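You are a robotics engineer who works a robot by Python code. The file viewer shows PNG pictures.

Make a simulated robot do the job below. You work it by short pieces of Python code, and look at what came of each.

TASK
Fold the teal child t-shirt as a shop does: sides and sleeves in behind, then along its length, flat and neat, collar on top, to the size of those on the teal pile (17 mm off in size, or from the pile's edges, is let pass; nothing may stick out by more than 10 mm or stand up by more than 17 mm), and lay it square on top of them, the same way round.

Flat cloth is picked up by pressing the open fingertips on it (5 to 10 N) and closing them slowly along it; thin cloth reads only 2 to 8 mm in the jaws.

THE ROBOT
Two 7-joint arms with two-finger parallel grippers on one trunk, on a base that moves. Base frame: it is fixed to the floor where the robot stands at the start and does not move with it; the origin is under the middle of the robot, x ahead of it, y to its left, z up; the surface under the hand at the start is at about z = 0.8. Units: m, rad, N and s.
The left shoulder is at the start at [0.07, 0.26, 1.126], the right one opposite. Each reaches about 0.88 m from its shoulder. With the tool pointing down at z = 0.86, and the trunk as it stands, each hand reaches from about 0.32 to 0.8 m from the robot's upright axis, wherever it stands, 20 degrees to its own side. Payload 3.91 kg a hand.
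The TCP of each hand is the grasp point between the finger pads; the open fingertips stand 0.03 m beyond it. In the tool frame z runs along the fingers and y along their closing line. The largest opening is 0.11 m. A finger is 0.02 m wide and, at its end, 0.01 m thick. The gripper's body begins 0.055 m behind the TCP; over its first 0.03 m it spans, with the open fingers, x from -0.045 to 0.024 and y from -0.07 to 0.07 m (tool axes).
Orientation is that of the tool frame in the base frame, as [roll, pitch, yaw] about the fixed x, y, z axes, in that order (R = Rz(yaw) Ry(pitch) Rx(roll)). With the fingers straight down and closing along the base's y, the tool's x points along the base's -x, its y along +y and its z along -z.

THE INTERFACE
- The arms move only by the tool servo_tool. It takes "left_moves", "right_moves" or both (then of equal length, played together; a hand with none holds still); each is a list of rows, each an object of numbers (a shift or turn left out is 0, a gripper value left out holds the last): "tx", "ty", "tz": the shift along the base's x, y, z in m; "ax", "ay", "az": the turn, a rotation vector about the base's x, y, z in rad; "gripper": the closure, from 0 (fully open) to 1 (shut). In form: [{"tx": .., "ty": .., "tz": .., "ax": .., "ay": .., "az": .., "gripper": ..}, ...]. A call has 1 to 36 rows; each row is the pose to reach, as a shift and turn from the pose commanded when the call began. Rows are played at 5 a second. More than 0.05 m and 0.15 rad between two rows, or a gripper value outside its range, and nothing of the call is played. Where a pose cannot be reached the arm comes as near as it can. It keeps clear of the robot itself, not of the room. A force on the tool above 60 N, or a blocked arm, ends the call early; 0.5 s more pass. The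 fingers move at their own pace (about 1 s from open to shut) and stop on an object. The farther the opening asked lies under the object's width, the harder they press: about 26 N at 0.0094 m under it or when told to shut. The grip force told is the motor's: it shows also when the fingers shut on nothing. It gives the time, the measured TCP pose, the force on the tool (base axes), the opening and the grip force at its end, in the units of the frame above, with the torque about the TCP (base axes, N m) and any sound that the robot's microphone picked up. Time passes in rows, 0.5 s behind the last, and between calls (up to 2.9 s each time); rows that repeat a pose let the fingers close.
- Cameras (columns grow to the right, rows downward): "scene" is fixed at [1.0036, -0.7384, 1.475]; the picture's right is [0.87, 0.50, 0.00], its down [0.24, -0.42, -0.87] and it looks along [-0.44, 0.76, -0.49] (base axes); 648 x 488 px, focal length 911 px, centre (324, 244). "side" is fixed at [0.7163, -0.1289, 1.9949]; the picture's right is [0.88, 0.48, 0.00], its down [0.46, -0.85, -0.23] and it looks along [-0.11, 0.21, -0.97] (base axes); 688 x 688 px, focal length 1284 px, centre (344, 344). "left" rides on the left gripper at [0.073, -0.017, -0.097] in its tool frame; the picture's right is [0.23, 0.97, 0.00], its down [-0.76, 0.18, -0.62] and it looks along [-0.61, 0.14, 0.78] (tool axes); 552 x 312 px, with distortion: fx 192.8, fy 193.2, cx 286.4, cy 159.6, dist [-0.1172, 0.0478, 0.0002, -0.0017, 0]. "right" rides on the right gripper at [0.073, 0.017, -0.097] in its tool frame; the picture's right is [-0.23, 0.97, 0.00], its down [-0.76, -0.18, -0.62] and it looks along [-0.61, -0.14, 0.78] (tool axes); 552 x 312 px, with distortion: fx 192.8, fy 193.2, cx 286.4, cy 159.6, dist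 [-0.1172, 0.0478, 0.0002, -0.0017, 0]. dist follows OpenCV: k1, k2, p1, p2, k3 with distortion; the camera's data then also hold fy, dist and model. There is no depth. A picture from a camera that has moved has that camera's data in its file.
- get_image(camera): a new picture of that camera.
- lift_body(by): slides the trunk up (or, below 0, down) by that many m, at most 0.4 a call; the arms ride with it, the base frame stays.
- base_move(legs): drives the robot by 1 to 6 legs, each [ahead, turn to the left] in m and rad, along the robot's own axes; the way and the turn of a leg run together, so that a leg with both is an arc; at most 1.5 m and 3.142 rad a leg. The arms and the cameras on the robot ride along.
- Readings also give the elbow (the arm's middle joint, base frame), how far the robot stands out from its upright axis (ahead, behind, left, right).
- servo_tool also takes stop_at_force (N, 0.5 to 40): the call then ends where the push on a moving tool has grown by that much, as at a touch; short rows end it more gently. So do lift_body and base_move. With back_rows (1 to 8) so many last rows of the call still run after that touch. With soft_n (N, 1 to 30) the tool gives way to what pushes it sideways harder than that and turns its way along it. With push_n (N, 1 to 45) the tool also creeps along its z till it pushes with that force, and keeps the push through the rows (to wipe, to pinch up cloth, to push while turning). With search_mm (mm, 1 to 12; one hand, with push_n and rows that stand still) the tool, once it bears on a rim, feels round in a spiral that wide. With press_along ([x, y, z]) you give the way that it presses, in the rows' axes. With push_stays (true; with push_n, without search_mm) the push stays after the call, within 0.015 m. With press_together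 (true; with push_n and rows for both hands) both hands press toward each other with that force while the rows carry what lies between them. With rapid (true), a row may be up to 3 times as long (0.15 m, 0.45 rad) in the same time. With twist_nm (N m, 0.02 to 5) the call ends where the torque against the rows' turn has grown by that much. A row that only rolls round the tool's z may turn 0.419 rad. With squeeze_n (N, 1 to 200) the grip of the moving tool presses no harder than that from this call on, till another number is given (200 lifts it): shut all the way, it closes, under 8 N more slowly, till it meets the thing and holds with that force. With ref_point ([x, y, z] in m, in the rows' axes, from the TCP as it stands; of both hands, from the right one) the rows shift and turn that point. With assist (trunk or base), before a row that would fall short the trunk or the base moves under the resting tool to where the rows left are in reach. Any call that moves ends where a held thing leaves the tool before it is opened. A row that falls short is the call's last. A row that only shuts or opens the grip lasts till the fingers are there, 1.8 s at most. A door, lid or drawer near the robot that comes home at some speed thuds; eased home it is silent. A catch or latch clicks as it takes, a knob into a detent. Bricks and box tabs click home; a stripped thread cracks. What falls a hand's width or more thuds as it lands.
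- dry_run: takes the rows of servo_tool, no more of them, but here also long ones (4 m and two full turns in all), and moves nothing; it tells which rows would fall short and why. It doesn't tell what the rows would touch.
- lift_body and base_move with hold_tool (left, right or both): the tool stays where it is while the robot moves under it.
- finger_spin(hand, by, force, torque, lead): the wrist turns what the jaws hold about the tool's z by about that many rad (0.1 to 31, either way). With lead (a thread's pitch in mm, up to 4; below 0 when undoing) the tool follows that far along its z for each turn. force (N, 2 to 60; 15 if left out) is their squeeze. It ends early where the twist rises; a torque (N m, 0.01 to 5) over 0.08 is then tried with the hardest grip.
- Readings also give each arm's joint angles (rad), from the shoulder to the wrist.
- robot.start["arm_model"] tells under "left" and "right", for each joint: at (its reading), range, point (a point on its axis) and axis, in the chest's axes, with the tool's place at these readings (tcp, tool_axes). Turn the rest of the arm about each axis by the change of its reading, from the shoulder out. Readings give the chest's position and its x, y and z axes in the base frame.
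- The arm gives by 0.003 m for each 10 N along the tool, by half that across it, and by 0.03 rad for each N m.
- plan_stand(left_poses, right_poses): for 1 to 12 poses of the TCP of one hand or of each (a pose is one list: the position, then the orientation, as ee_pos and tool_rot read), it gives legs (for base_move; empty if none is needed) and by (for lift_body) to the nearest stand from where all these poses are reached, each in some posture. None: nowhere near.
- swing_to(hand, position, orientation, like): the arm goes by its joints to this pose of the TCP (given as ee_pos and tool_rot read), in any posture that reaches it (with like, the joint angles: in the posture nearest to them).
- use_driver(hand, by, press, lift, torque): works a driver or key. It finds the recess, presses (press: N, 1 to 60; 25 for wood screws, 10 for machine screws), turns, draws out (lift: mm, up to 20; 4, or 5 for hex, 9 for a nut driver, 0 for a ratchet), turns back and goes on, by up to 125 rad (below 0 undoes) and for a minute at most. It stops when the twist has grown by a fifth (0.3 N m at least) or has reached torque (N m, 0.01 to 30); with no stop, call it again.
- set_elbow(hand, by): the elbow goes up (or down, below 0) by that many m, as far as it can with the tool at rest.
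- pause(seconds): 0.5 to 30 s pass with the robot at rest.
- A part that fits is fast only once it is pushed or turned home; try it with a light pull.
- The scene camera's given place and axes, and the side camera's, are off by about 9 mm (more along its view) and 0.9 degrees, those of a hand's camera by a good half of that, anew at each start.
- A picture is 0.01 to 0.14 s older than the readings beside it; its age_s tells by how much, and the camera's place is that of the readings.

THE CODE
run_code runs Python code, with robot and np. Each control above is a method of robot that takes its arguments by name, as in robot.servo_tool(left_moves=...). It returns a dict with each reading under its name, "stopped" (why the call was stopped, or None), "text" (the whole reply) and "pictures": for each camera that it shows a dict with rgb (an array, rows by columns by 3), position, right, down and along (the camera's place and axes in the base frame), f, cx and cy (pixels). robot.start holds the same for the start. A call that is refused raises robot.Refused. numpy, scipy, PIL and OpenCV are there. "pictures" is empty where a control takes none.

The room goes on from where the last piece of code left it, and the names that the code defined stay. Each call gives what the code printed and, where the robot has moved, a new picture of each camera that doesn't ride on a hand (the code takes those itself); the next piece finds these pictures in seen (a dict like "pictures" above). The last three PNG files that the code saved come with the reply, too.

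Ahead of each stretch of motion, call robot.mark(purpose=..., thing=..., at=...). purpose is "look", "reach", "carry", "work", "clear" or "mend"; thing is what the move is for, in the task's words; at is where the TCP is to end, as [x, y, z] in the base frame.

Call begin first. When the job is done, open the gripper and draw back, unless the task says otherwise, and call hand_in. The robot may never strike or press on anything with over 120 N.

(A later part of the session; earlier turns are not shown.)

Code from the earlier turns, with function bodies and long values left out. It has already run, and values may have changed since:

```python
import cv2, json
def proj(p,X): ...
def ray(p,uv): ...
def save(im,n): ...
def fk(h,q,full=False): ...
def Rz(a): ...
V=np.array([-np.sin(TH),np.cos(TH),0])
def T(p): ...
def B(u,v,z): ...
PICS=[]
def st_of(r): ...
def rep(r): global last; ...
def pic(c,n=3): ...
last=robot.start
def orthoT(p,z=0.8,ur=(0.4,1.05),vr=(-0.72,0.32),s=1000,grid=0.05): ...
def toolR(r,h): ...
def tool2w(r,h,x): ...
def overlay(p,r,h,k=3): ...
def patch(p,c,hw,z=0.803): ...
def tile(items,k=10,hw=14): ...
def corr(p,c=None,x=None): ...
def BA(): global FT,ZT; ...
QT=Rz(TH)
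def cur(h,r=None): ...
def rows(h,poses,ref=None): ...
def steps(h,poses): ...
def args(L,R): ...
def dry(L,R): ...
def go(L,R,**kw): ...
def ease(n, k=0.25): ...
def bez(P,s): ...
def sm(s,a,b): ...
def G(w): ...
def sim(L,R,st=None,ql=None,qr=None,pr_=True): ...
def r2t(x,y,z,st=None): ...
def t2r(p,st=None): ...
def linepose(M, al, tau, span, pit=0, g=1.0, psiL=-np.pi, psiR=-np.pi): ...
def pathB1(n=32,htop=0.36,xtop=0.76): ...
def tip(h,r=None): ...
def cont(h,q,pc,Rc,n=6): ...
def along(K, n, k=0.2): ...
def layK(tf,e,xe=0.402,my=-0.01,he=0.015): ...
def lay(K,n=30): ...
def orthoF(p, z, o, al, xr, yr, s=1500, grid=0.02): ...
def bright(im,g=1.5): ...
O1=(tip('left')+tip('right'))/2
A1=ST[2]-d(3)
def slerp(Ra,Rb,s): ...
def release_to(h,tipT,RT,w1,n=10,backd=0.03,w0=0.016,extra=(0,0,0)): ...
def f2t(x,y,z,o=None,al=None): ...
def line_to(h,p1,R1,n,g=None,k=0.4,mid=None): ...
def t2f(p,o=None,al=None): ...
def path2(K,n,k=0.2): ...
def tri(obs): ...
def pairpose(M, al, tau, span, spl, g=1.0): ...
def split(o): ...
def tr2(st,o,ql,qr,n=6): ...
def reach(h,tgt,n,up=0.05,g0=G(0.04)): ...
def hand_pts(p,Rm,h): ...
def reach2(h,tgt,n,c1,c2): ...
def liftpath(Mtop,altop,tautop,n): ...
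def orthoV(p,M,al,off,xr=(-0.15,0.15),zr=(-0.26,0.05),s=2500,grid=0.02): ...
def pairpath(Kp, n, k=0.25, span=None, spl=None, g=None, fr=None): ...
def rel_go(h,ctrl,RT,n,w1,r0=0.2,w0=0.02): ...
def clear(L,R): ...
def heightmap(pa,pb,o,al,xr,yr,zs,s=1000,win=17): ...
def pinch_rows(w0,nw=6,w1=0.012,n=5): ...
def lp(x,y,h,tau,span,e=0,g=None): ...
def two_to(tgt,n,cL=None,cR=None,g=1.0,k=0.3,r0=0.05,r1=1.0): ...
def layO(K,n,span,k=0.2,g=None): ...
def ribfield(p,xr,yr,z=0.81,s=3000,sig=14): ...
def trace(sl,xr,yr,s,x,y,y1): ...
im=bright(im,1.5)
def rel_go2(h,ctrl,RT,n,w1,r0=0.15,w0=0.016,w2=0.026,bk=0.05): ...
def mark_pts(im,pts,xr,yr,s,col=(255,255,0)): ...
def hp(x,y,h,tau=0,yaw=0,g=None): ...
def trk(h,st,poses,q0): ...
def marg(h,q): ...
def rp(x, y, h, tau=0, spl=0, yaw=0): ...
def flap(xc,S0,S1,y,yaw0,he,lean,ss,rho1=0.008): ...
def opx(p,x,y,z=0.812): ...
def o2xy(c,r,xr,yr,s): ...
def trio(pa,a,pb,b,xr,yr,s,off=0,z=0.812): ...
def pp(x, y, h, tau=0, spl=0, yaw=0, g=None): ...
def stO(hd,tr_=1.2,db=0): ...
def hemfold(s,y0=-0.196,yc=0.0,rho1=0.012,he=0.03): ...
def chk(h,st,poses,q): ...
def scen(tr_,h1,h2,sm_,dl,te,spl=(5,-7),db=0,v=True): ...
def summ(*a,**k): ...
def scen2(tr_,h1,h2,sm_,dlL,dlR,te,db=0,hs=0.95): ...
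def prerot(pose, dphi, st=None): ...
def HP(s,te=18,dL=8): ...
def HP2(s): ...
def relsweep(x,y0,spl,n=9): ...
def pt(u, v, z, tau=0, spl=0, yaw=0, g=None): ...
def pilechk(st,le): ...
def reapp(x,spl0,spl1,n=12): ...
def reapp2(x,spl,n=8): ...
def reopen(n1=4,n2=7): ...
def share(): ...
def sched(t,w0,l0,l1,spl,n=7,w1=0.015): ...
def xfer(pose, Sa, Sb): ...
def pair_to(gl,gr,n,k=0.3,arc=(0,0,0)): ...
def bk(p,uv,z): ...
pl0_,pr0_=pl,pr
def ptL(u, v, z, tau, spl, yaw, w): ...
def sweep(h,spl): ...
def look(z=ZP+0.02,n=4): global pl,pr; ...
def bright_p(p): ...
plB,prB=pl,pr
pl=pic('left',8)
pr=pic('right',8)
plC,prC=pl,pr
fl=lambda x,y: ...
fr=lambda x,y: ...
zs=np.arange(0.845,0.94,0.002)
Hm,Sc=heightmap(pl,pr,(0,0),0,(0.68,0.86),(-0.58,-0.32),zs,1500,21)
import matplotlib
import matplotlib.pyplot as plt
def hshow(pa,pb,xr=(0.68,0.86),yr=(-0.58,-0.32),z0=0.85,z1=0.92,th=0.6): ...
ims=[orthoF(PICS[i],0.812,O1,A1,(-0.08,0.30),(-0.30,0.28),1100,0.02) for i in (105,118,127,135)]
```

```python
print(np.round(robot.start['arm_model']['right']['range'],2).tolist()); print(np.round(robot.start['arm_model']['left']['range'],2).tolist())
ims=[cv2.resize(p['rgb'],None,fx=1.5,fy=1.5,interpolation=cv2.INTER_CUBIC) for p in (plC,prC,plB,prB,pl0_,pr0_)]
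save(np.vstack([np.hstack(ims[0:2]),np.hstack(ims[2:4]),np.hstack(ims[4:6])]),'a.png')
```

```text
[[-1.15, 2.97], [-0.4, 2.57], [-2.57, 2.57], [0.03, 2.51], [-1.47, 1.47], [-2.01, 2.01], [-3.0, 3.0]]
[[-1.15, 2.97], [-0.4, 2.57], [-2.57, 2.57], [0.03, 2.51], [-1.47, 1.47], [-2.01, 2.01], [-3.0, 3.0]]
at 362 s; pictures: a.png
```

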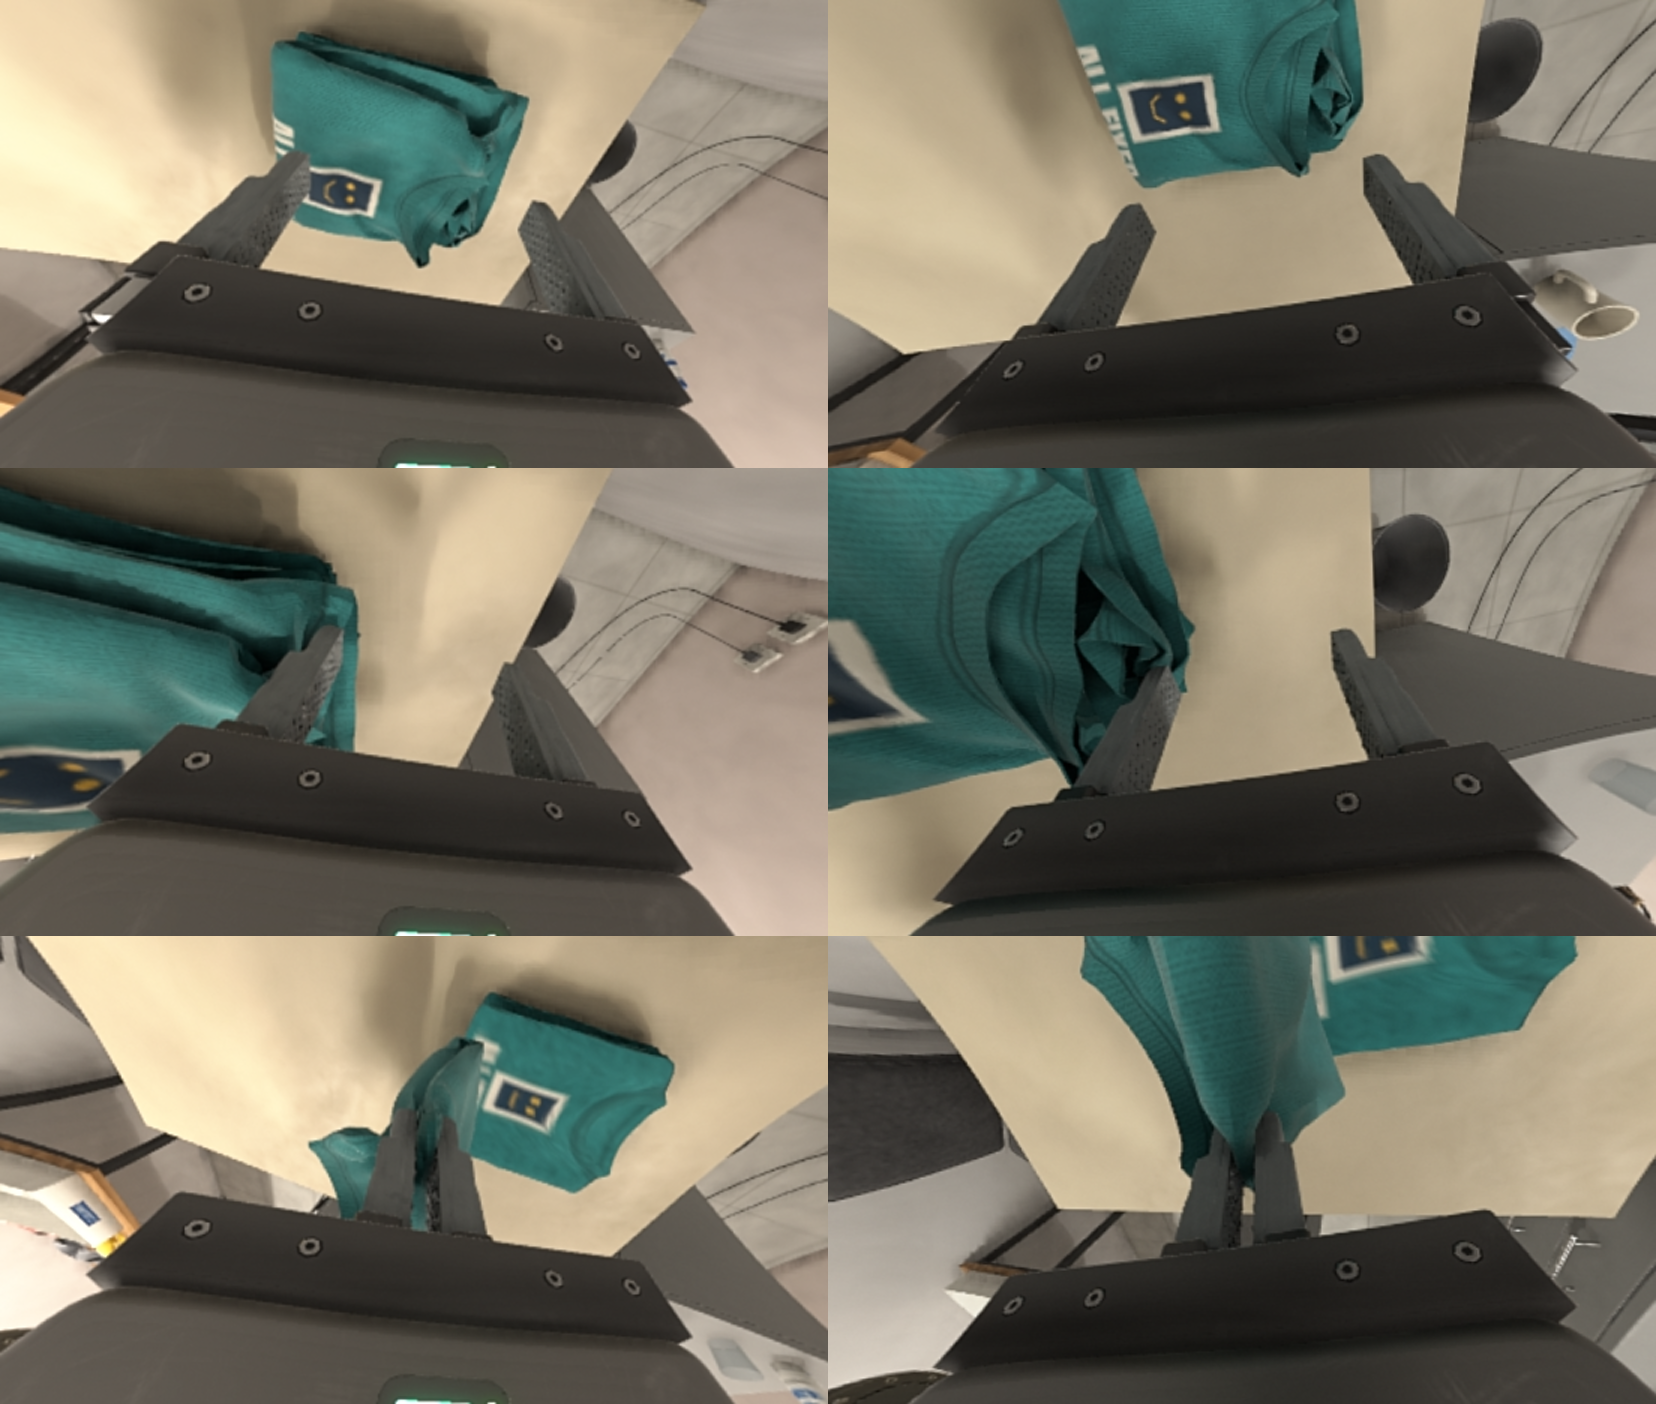

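```python
def plane_of(p,a,b):
    q=corr(p); r_=ray(q,np.array([a,b],float)); n=np.cross(r_[0],r_[1]); n/=np.linalg.norm(n); return n,n@q['position']
n1,c1=plane_of(prC,((1460-828)/1.5,261/1.5),((1650-828)/1.5,243/1.5))
n2,c2=plane_of(pl0_,(640/1.5,(1262-936)/1.5),(825/1.5,(1338-936)/1.5))
for v in (-0.85,-1.0,-1.2):
    X=np.linalg.solve(np.array([n1,n2,V]),[c1,c2,v]); print('cabinet top far edge',T(X).round(3))
for z in (0.7,0.8,0.9): print(z,'mug base',bk(prC,((1545-828)/1.5,292/1.5),z).round(2),'corner',bk(plC,(695/1.5,332/1.5),z).round(2))
st=st_of(last); qr0=np.array(last['right_joint angles']); ql0=np.array(last['left_joint angles'])
def test(h,goal,n=10,q0=None,p0=None):
    a=p0 or cur(h); ps=[(a[0]+(goal[0]-a[0])*s,slerp(a[1],goal[1],s),None) for s in np.linspace(1/n,1,n)]
    o=trk(h,st,ps,last[h+'_joint angles'] if q0 is None else q0); q=o[-1][0]; P_=fk(h,q,True)[2]
    return 'err %.3f/%.2f'%(o[-1][1],o[-1][2]),q.round(2).tolist(),'elb',r2t(*(P_[3]+[0,0,st[3]]),st=st).round(2).tolist(),'wr',r2t(*(P_[5]+[0,0,st[3]]),st=st).round(2).tolist()
for yaw in (0,-20,-40,-70,-90):
    for tau in (-45,-60,-70):
        print(yaw,tau,*test('right',pt(0.77,-0.52,0.885,tau,0,yaw)))
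for yaw in (0,20):
  for tau in (45,60,70): print('L',yaw,tau,*test('left',pt(0.805,-0.37,0.875,tau,0,yaw)))
```

```text
cabinet top far edge [-0.032 -0.85   0.074]
cabinet top far edge [-0.036 -1.     0.078]
cabinet top far edge [-0.042 -1.2    0.084]
0.7 mug base [ 0.33 -0.96  0.7 ] corner [ 0.41 -1.42  0.7 ]
0.8 mug base [ 0.44 -0.86  0.8 ] corner [ 0.54 -1.19  0.8 ]
0.9 mug base [ 0.54 -0.75  0.9 ] corner [ 0.67 -0.97  0.9 ]
0 -45 err 0.000/0.00 [1.51, 0.19, -1.82, 1.25, -0.9, 0.72, -0.98] elb [0.52, -0.75, 1.17] wr [0.77, -0.68, 1.04]
0 -60 err 0.000/0.00 [1.42, 0.2, -1.81, 1.1, -0.83, 0.97, -1.06] elb [0.52, -0.75, 1.14] wr [0.77, -0.71, 1.0]
0 -70 err 0.000/0.00 [1.35, 0.18, -1.82, 0.98, -0.77, 1.16, -1.09] elb [0.52, -0.75, 1.11] wr [0.77, -0.73, 0.96]
-20 -45 err 0.000/0.00 [1.43, 0.36, -1.68, 1.55, -0.78, 0.35, -0.6] elb [0.47, -0.79, 1.14] wr [0.72, -0.67, 1.04]
-20 -60 err 0.000/0.00 [1.29, 0.43, -1.61, 1.49, -0.64, 0.52, -0.71] elb [0.44, -0.8, 1.1] wr [0.7, -0.7, 0.99]
-20 -70 err 0.000/0.00 [1.19, 0.45, -1.57, 1.42, -0.55, 0.65, -0.76] elb [0.43, -0.8, 1.07] wr [0.7, -0.71, 0.96]
-40 -45 err 0.000/0.00 [1.37, 0.45, -1.64, 1.79, -0.68, -0.03, -0.27] elb [0.44, -0.81, 1.13] wr [0.67, -0.64, 1.04]
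-40 -60 err 0.000/0.00 [1.19, 0.55, -1.57, 1.78, -0.46, 0.07, -0.46] elb [0.4, -0.82, 1.08] wr [0.65, -0.67, 0.99]
-40 -70 err 0.000/0.00 [1.08, 0.58, -1.53, 1.73, -0.32, 0.19, -0.56] elb [0.37, -0.82, 1.04] wr [0.64, -0.68, 0.96]
-70 -45 err 0.000/0.00 [1.36, 0.41, -1.67, 2.02, -0.7, -0.62, 0.27] elb [0.45, -0.8, 1.12] wr [0.62, -0.57, 1.04]
-70 -60 err 0.000/0.00 [1.08, 0.55, -1.58, 2.06, -0.26, -0.66, -0.26] elb [0.38, -0.81, 1.04] wr [0.59, -0.59, 0.99]
-70 -70 err 0.000/0.00 [0.9, 0.59, -1.54, 2.03, 0.03, -0.54, -0.56] elb [0.35, -0.8, 0.99] wr [0.58, -0.59, 0.96]
-90 -45 err 0.000/0.00 [1.47, 0.22, -1.8, 2.07, -0.97, -0.91, 0.96] elb [0.51, -0.76, 1.15] wr [0.61, -0.52, 1.04]
-90 -60 err 0.000/0.00 [1.07, 0.43, -1.73, 2.13, 0.07, -1.15, -0.27] elb [0.42, -0.78, 1.02] wr [0.58, -0.52, 0.99]
-90 -70 err 0.000/0.00 [0.73, 0.42, -1.58, 2.1, 0.63, -0.94, -1.02] elb [0.36, -0.74, 0.93] wr [0.56, -0.52, 0.96]
L 0 45 err 0.000/0.00 [1.23, 1.06, -1.68, 2.34, -0.52, -0.5, -0.07] elb [0.9, 0.06, 1.13] wr [0.8, -0.21, 1.03]
L 0 60 err 0.000/0.00 [0.95, 1.16, -1.64, 2.3, -0.05, -0.36, -0.5] elb [0.87, 0.1, 1.09] wr [0.81, -0.18, 0.99]
L 0 70 err 0.000/0.00 [0.8, 1.16, -1.64, 2.23, 0.21, -0.19, -0.67] elb [0.86, 0.12, 1.07] wr [0.81, -0.16, 0.95]
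L 20 45 err 0.000/0.00 [1.22, 0.94, -1.69, 2.46, -0.66, -0.95, 0.37] elb [0.91, 0.01, 1.11] wr [0.75, -0.22, 1.03]
L 20 60 err 0.000/0.00 [0.59, 1.04, -1.41, 2.43, 0.26, -0.84, -0.7] elb [0.84, 0.1, 1.02] wr [0.74, -0.19, 0.99]
L 20 70 err 0.000/0.00 [0.43, 1.02, -1.42, 2.37, 0.57, -0.6, -0.98] elb [0.82, 0.11, 1.0] wr [0.73, -0.18, 0.95]
at 362 s; pictures: none, as the robot has not moved
```

```python
f3=lambda x,y,cx,cy: np.array([[(x-828*cx)/1.5,(y-468*cy)/1.5]])
print('glass base',tri([(prB,f3(1600,770,1,1)),(pl0_,f3(722,1345,0,2))]))
cand=[i for i,p in enumerate(PICS) if p['cam'] in('left','right')]
sel=[]
for i in cand:
    p=PICS[i]; uv=proj(corr(p),B(0.4,-1.0,0.8)[None])[0]
    if np.all(np.isfinite(uv)) and 30<uv[0]<520 and 20<uv[1]<215 and (B(0.4,-1.0,0.8)-p['position'])@p['along']>0.2: sel.append((i,p['cam'],uv.round()))
print(sel)
ids=[s[0] for s in sel]; ids=[ids[k] for k in np.linspace(0,len(ids)-1,min(6,len(ids))).astype(int)] if ids else []
print(ids)
if ids:
    ims=[cv2.resize(PICS[i]['rgb'],None,fx=1.5,fy=1.5,interpolation=cv2.INTER_CUBIC) for i in ids]
    while len(ims)<6: ims.append(ims[-1]*0)
    save(np.vstack([np.hstack(ims[0:2]),np.hstack(ims[2:4]),np.hstack(ims[4:6])]),'a.png')
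```

```text
glass base (array([ 0.315, -1.225,  0.694]), [array([[ 1.9, -0.1]]), array([[-1.2, -0.6]])])
[(1, 'right', array([ 37., 182.])), (3, 'right', array([229., 196.])), (52, 'left', array([330., 196.])), (53, 'right', array([407., 186.])), (66, 'left', array([401., 207.])), (154, 'left', array([441., 213.])), (157, 'left', array([454., 205.])), (161, 'left', array([454., 205.])), (165, 'left', array([463., 198.])), (211, 'left', array([459., 208.]))]
[1, 3, 53, 154, 161, 211]
at 362 s; pictures: a.png
```

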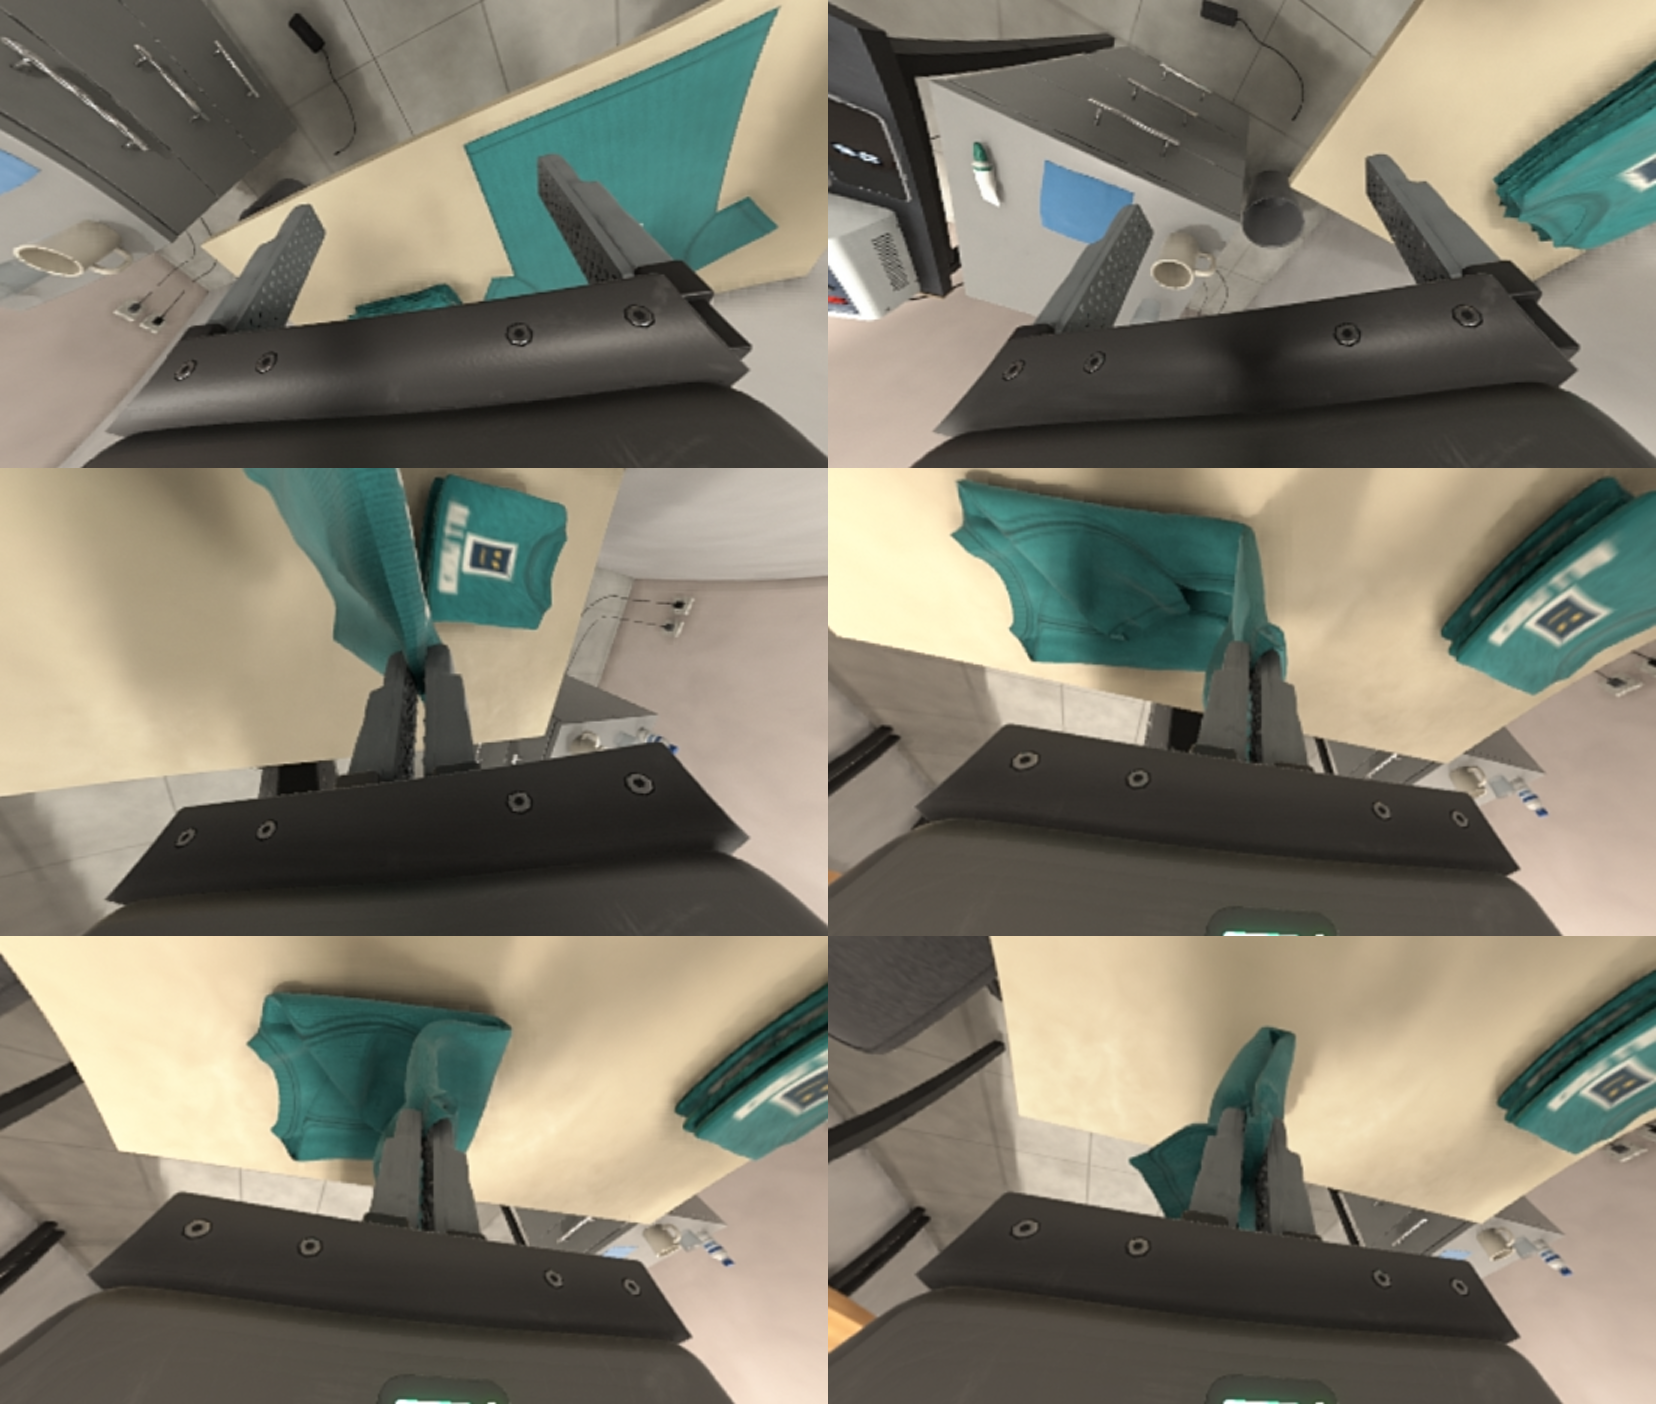

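```python
def one(h,poses,**kw): return go(poses,None,**kw) if h=='left' else go(None,poses,**kw)
def dry(h,poses): return robot.dry_run(**(args(poses,None) if h=='left' else args(None,poses)))['text']
def hold(h,n): p,Rm=cur(h); return [(p,Rm,None)]*n
def tip_to(h,goal,n,c=None,w=None,k=0.3,r0=0.0,r1=1.0,w0=0.0,w1=1.0):
    p0,Ra=cur(h); t0=tip(h); t1=goal[0]+goal[1][:,2]*0.03; o=[]; wa=last[h+'_width']
    for s in ease(n,k):
        tt=bez([t0]+([np.array(x,float) for x in c] if c else [])+[t1],s); Rm=slerp(Ra,goal[1],sm(s,r0,r1) if (r0>0 or r1<1) else s)
        o.append((tt-Rm[:,2]*0.03,Rm,None if w is None else G(wa+(w-wa)*sm(s,w0,w1))))
    return o
goal=pt(0.715,-0.585,0.915,-55,0,-35)
R=tip_to('right',goal,14,c=[(0.725,-0.55,0.99)],w=0.045)
print(steps('right',R),min(clear(hold('left',len(R)),R)),min(hand_pts(x[0],x[1],'right')[:,2].min() for x in R))
t=dry('right',R); print(t)
if t=='every row is in reach' and min(clear(hold('left',len(R)),R))>=0.014:
    robot.mark(purpose='mend',thing='bunched near corner of the teal t-shirt',at=B(*goal[0]).tolist())
    r=one('right',R); print(r['right_elbow'],T(np.array(r['right_elbow'])))
    pl=pic('left',6);pr=pic('right',6)
    save(cv2.resize(bright(pl['rgb'][10:210,170:410],1.4),None,fx=5,fy=5,interpolation=cv2.INTER_CUBIC),'a.png')
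    save(cv2.resize(bright(pr['rgb'][0:230,80:450],1.5),None,fx=4,fy=4,interpolation=cv2.INTER_CUBIC),'b.png')
```

```text
(np.float64(0.016571592230869014), 0.10427542301326695) 0.018 0.9064133539896095
every row is in reach
t=365.6 stopped=None stand [ 0.345 -0.245 -0.638  1.2  ]
  left T [ 0.87 -0.47  1.03] rot [3.138, 0.068, 0.237] F [0.1, -0.5, 0.3] w 0.11 g 0.0 q [ 2.03  0.24 -2.05  1.56 -1.18  0.5   0.4 ]
  right T [ 0.702 -0.606  0.932] rot [-2.18, 0.002, -0.396] F [-0.5, -1.9, -2.4] w 0.0445 g 0.0 q [ 1.51  0.69 -1.9   1.85 -0.36  0.28 -0.39]
[0.536, -0.758, 1.172] [ 0.362 -0.855  1.172]
at 366 s; pictures: scene, side, a.png, b.png
```

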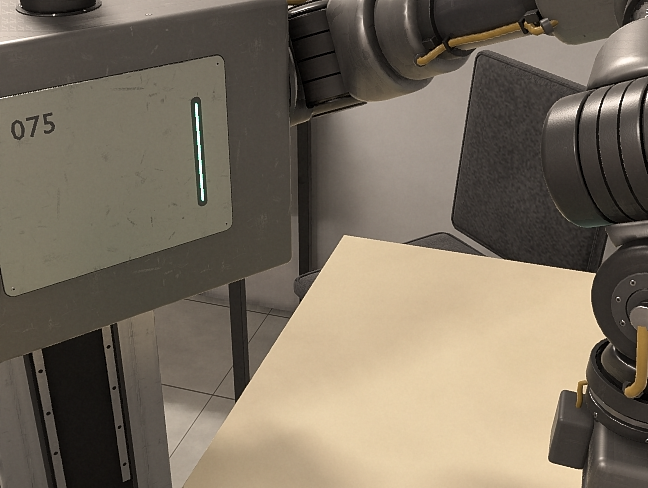

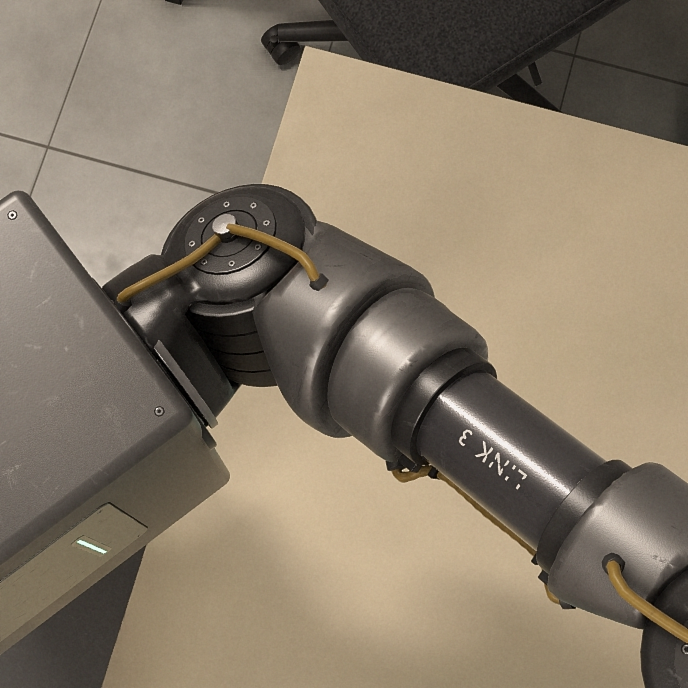

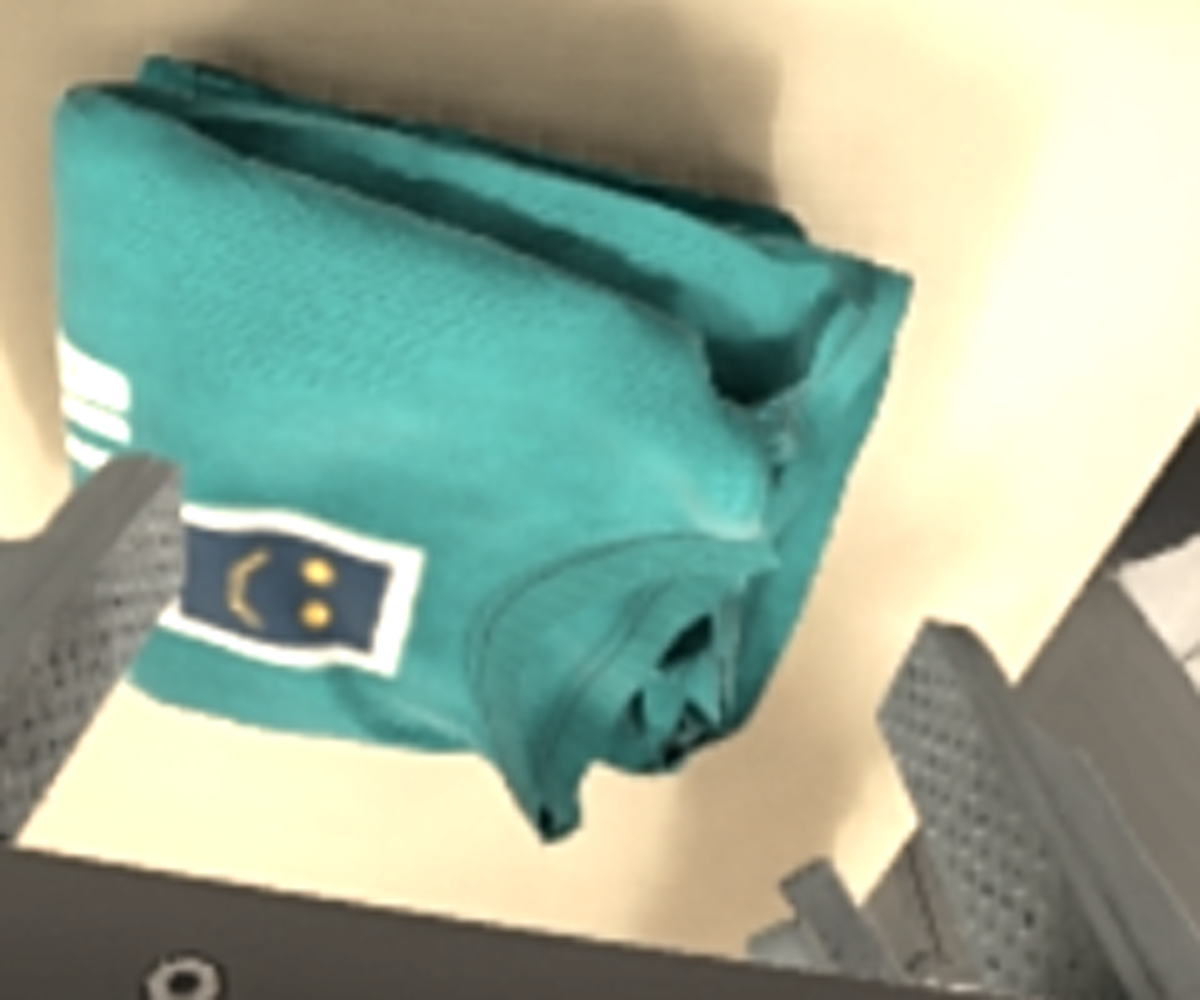

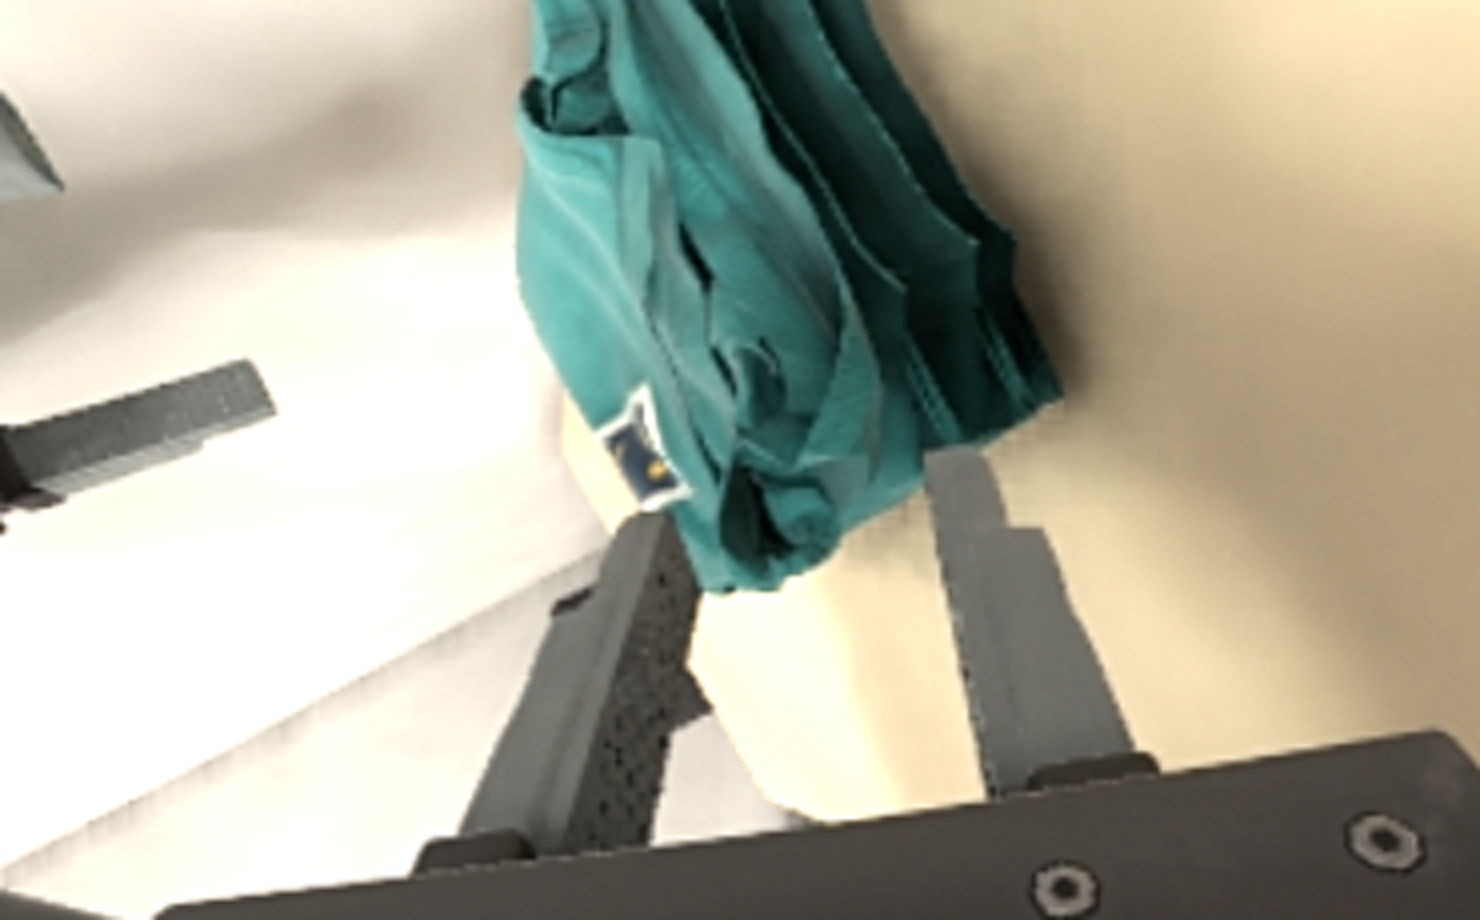

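```python
def vcam(p,at,f=1500,W=1100,H=700,up=(0,0,1)):
    q=corr(p); c=q['position']; z=B(*at)-c; z/=np.linalg.norm(z); upb=QT@np.array(up,float); x=np.cross(z,upb); x/=np.linalg.norm(x); y=np.cross(z,x)
    return dict(c=c,x=x,y=y,z=z,f=f,W=W,H=H,p=p)
def vimg(vc,g=1.6):
    jj,ii=np.meshgrid(np.arange(vc['W']),np.arange(vc['H'])); X=vc['c']+0.2*(vc['z']+((jj-vc['W']/2)/vc['f'])[...,None]*vc['x']+((ii-vc['H']/2)/vc['f'])[...,None]*vc['y'])
    uv=np.nan_to_num(proj(corr(vc['p']),X),nan=-10).astype(np.float32); src=vc['p']['rgb'].astype(np.float32)
    src=src+0.8*(src-cv2.GaussianBlur(src,(0,0),1.2)); im=cv2.remap(src,uv[...,0],uv[...,1],cv2.INTER_CUBIC)
    return np.clip(255*(np.clip(im,0,255)/255*g)**0.85,0,255).astype(np.uint8)
def vpix(vc,xy):
    X=vc['c']+0.2*(vc['z']+(xy[0]-vc['W']/2)/vc['f']*vc['x']+(xy[1]-vc['H']/2)/vc['f']*vc['y']); return proj(corr(vc['p']),X[None])
def vproj(vc,Pt):
    e=B(*Pt)-vc['c']; return np.array([vc['W']/2+vc['f']*(e@vc['x'])/(e@vc['z']),vc['H']/2+vc['f']*(e@vc['y'])/(e@vc['z'])])
def vmark(im,vc,pts):
    im=im.copy()
    for nm,Pt in pts.items():
        x,y=vproj(vc,Pt).round().astype(int); cv2.circle(im,(int(x),int(y)),4,(255,0,0),-1); cv2.putText(im,nm,(int(x)+5,int(y)-5),0,0.5,(255,0,0),1)
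    return im
pr=pic('right',12); prD=pr
vD=vcam(prD,(0.775,-0.52,0.875),1500,1300,800); print(T(vD['c']))
KP=dict(farTip=(0.82,-0.545,0.88),nearTip=(0.711,-0.5,0.902),bunch=(0.76,-0.549,0.883),hole=(0.778,-0.521,0.884),pileTip=(0.76,-0.554,0.856),pileSh=(0.716,-0.535,0.85))
im=vimg(vD); save(vmark(im,vD,KP),'a.png')
vC=vcam(prC,(0.775,-0.52,0.88),1800,1100,900,up=(0,1,0)); save(vmark(vimg(vC),vC,KP),'b.png')
```

```text
[ 0.708 -0.719  0.971]
at 366 s; pictures: a.png, b.png
```

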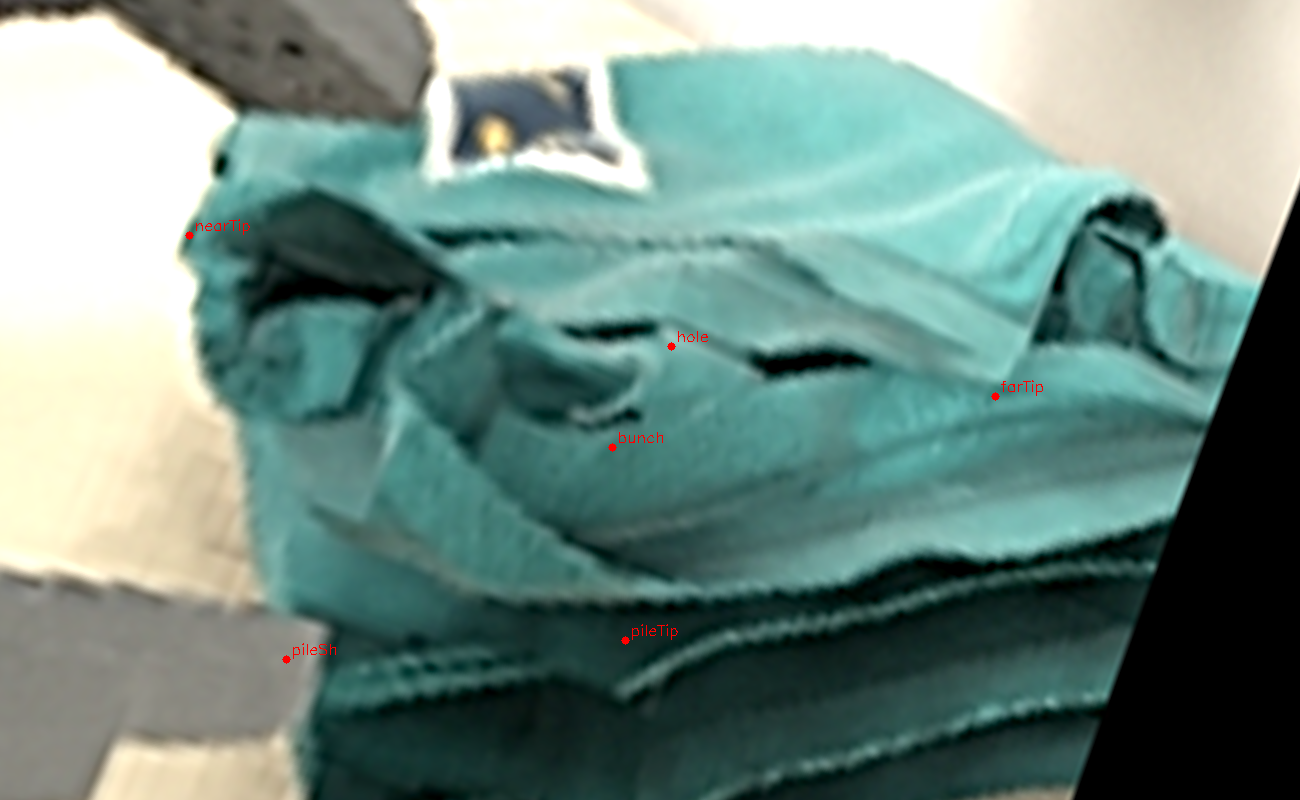

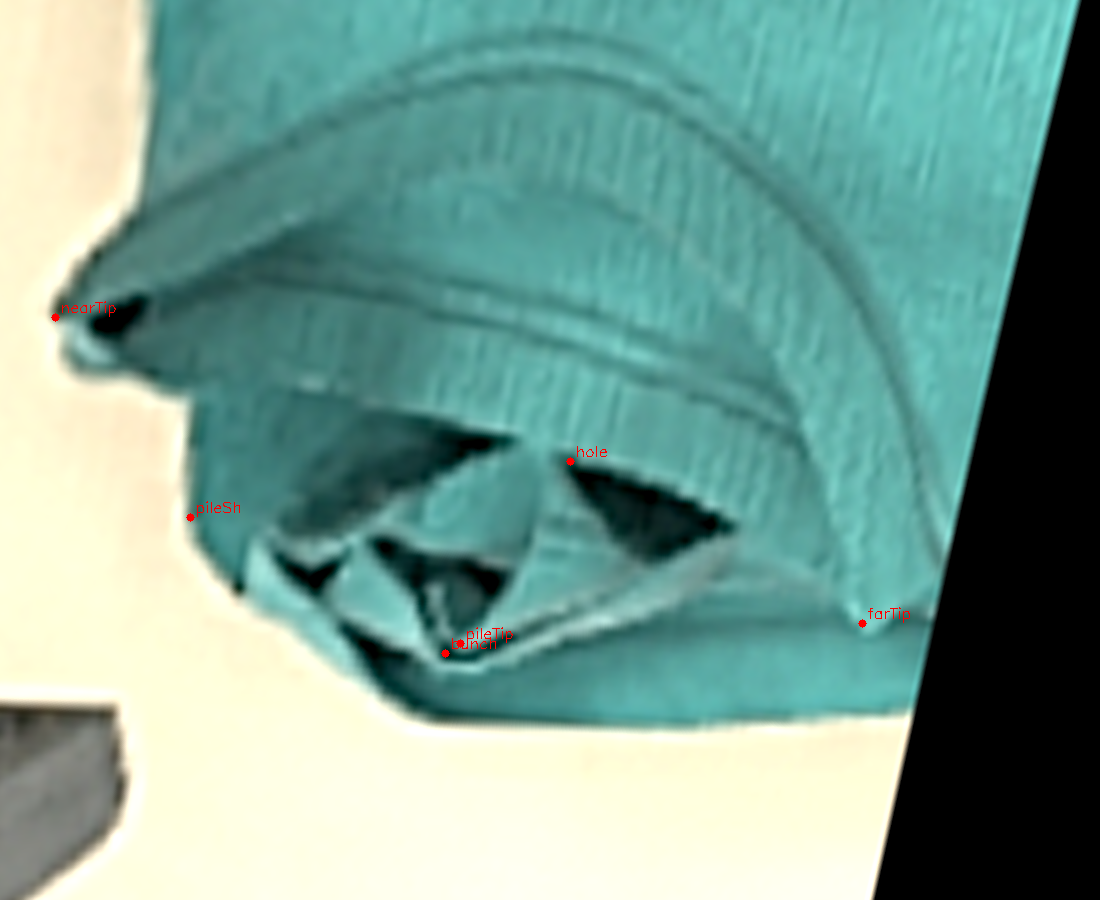

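```python
def tile(ids,w=480,cols=4):
    ims=[]
    for i in ids:
        im=PICS[i]['rgb']; h=int(w*0.753); s=min(w/im.shape[1],h/im.shape[0]); x=cv2.resize(im,None,fx=s,fy=s,interpolation=cv2.INTER_AREA); c=np.zeros((h,w,3),np.uint8); c[:min(h,x.shape[0]),:min(w,x.shape[1])]=x[:h,:w]
        cv2.putText(c,'%d t=%d'%(i,PICS[i]['state']['clock']),(5,20),0,0.6,(255,0,0),2); ims.append(c)
    while len(ims)%cols: ims.append(ims[0]*0)
    return np.vstack([np.hstack(ims[k:k+cols]) for k in range(0,len(ims),cols)])
save(tile([31,35,39,43,47,51,55,59,62,65,68,71]),'a.png')
save(tile([149,153,160,164,169,173,176,182,189,195,204,210]),'b.png')
```

```text
at 366 s; pictures: a.png, b.png
```

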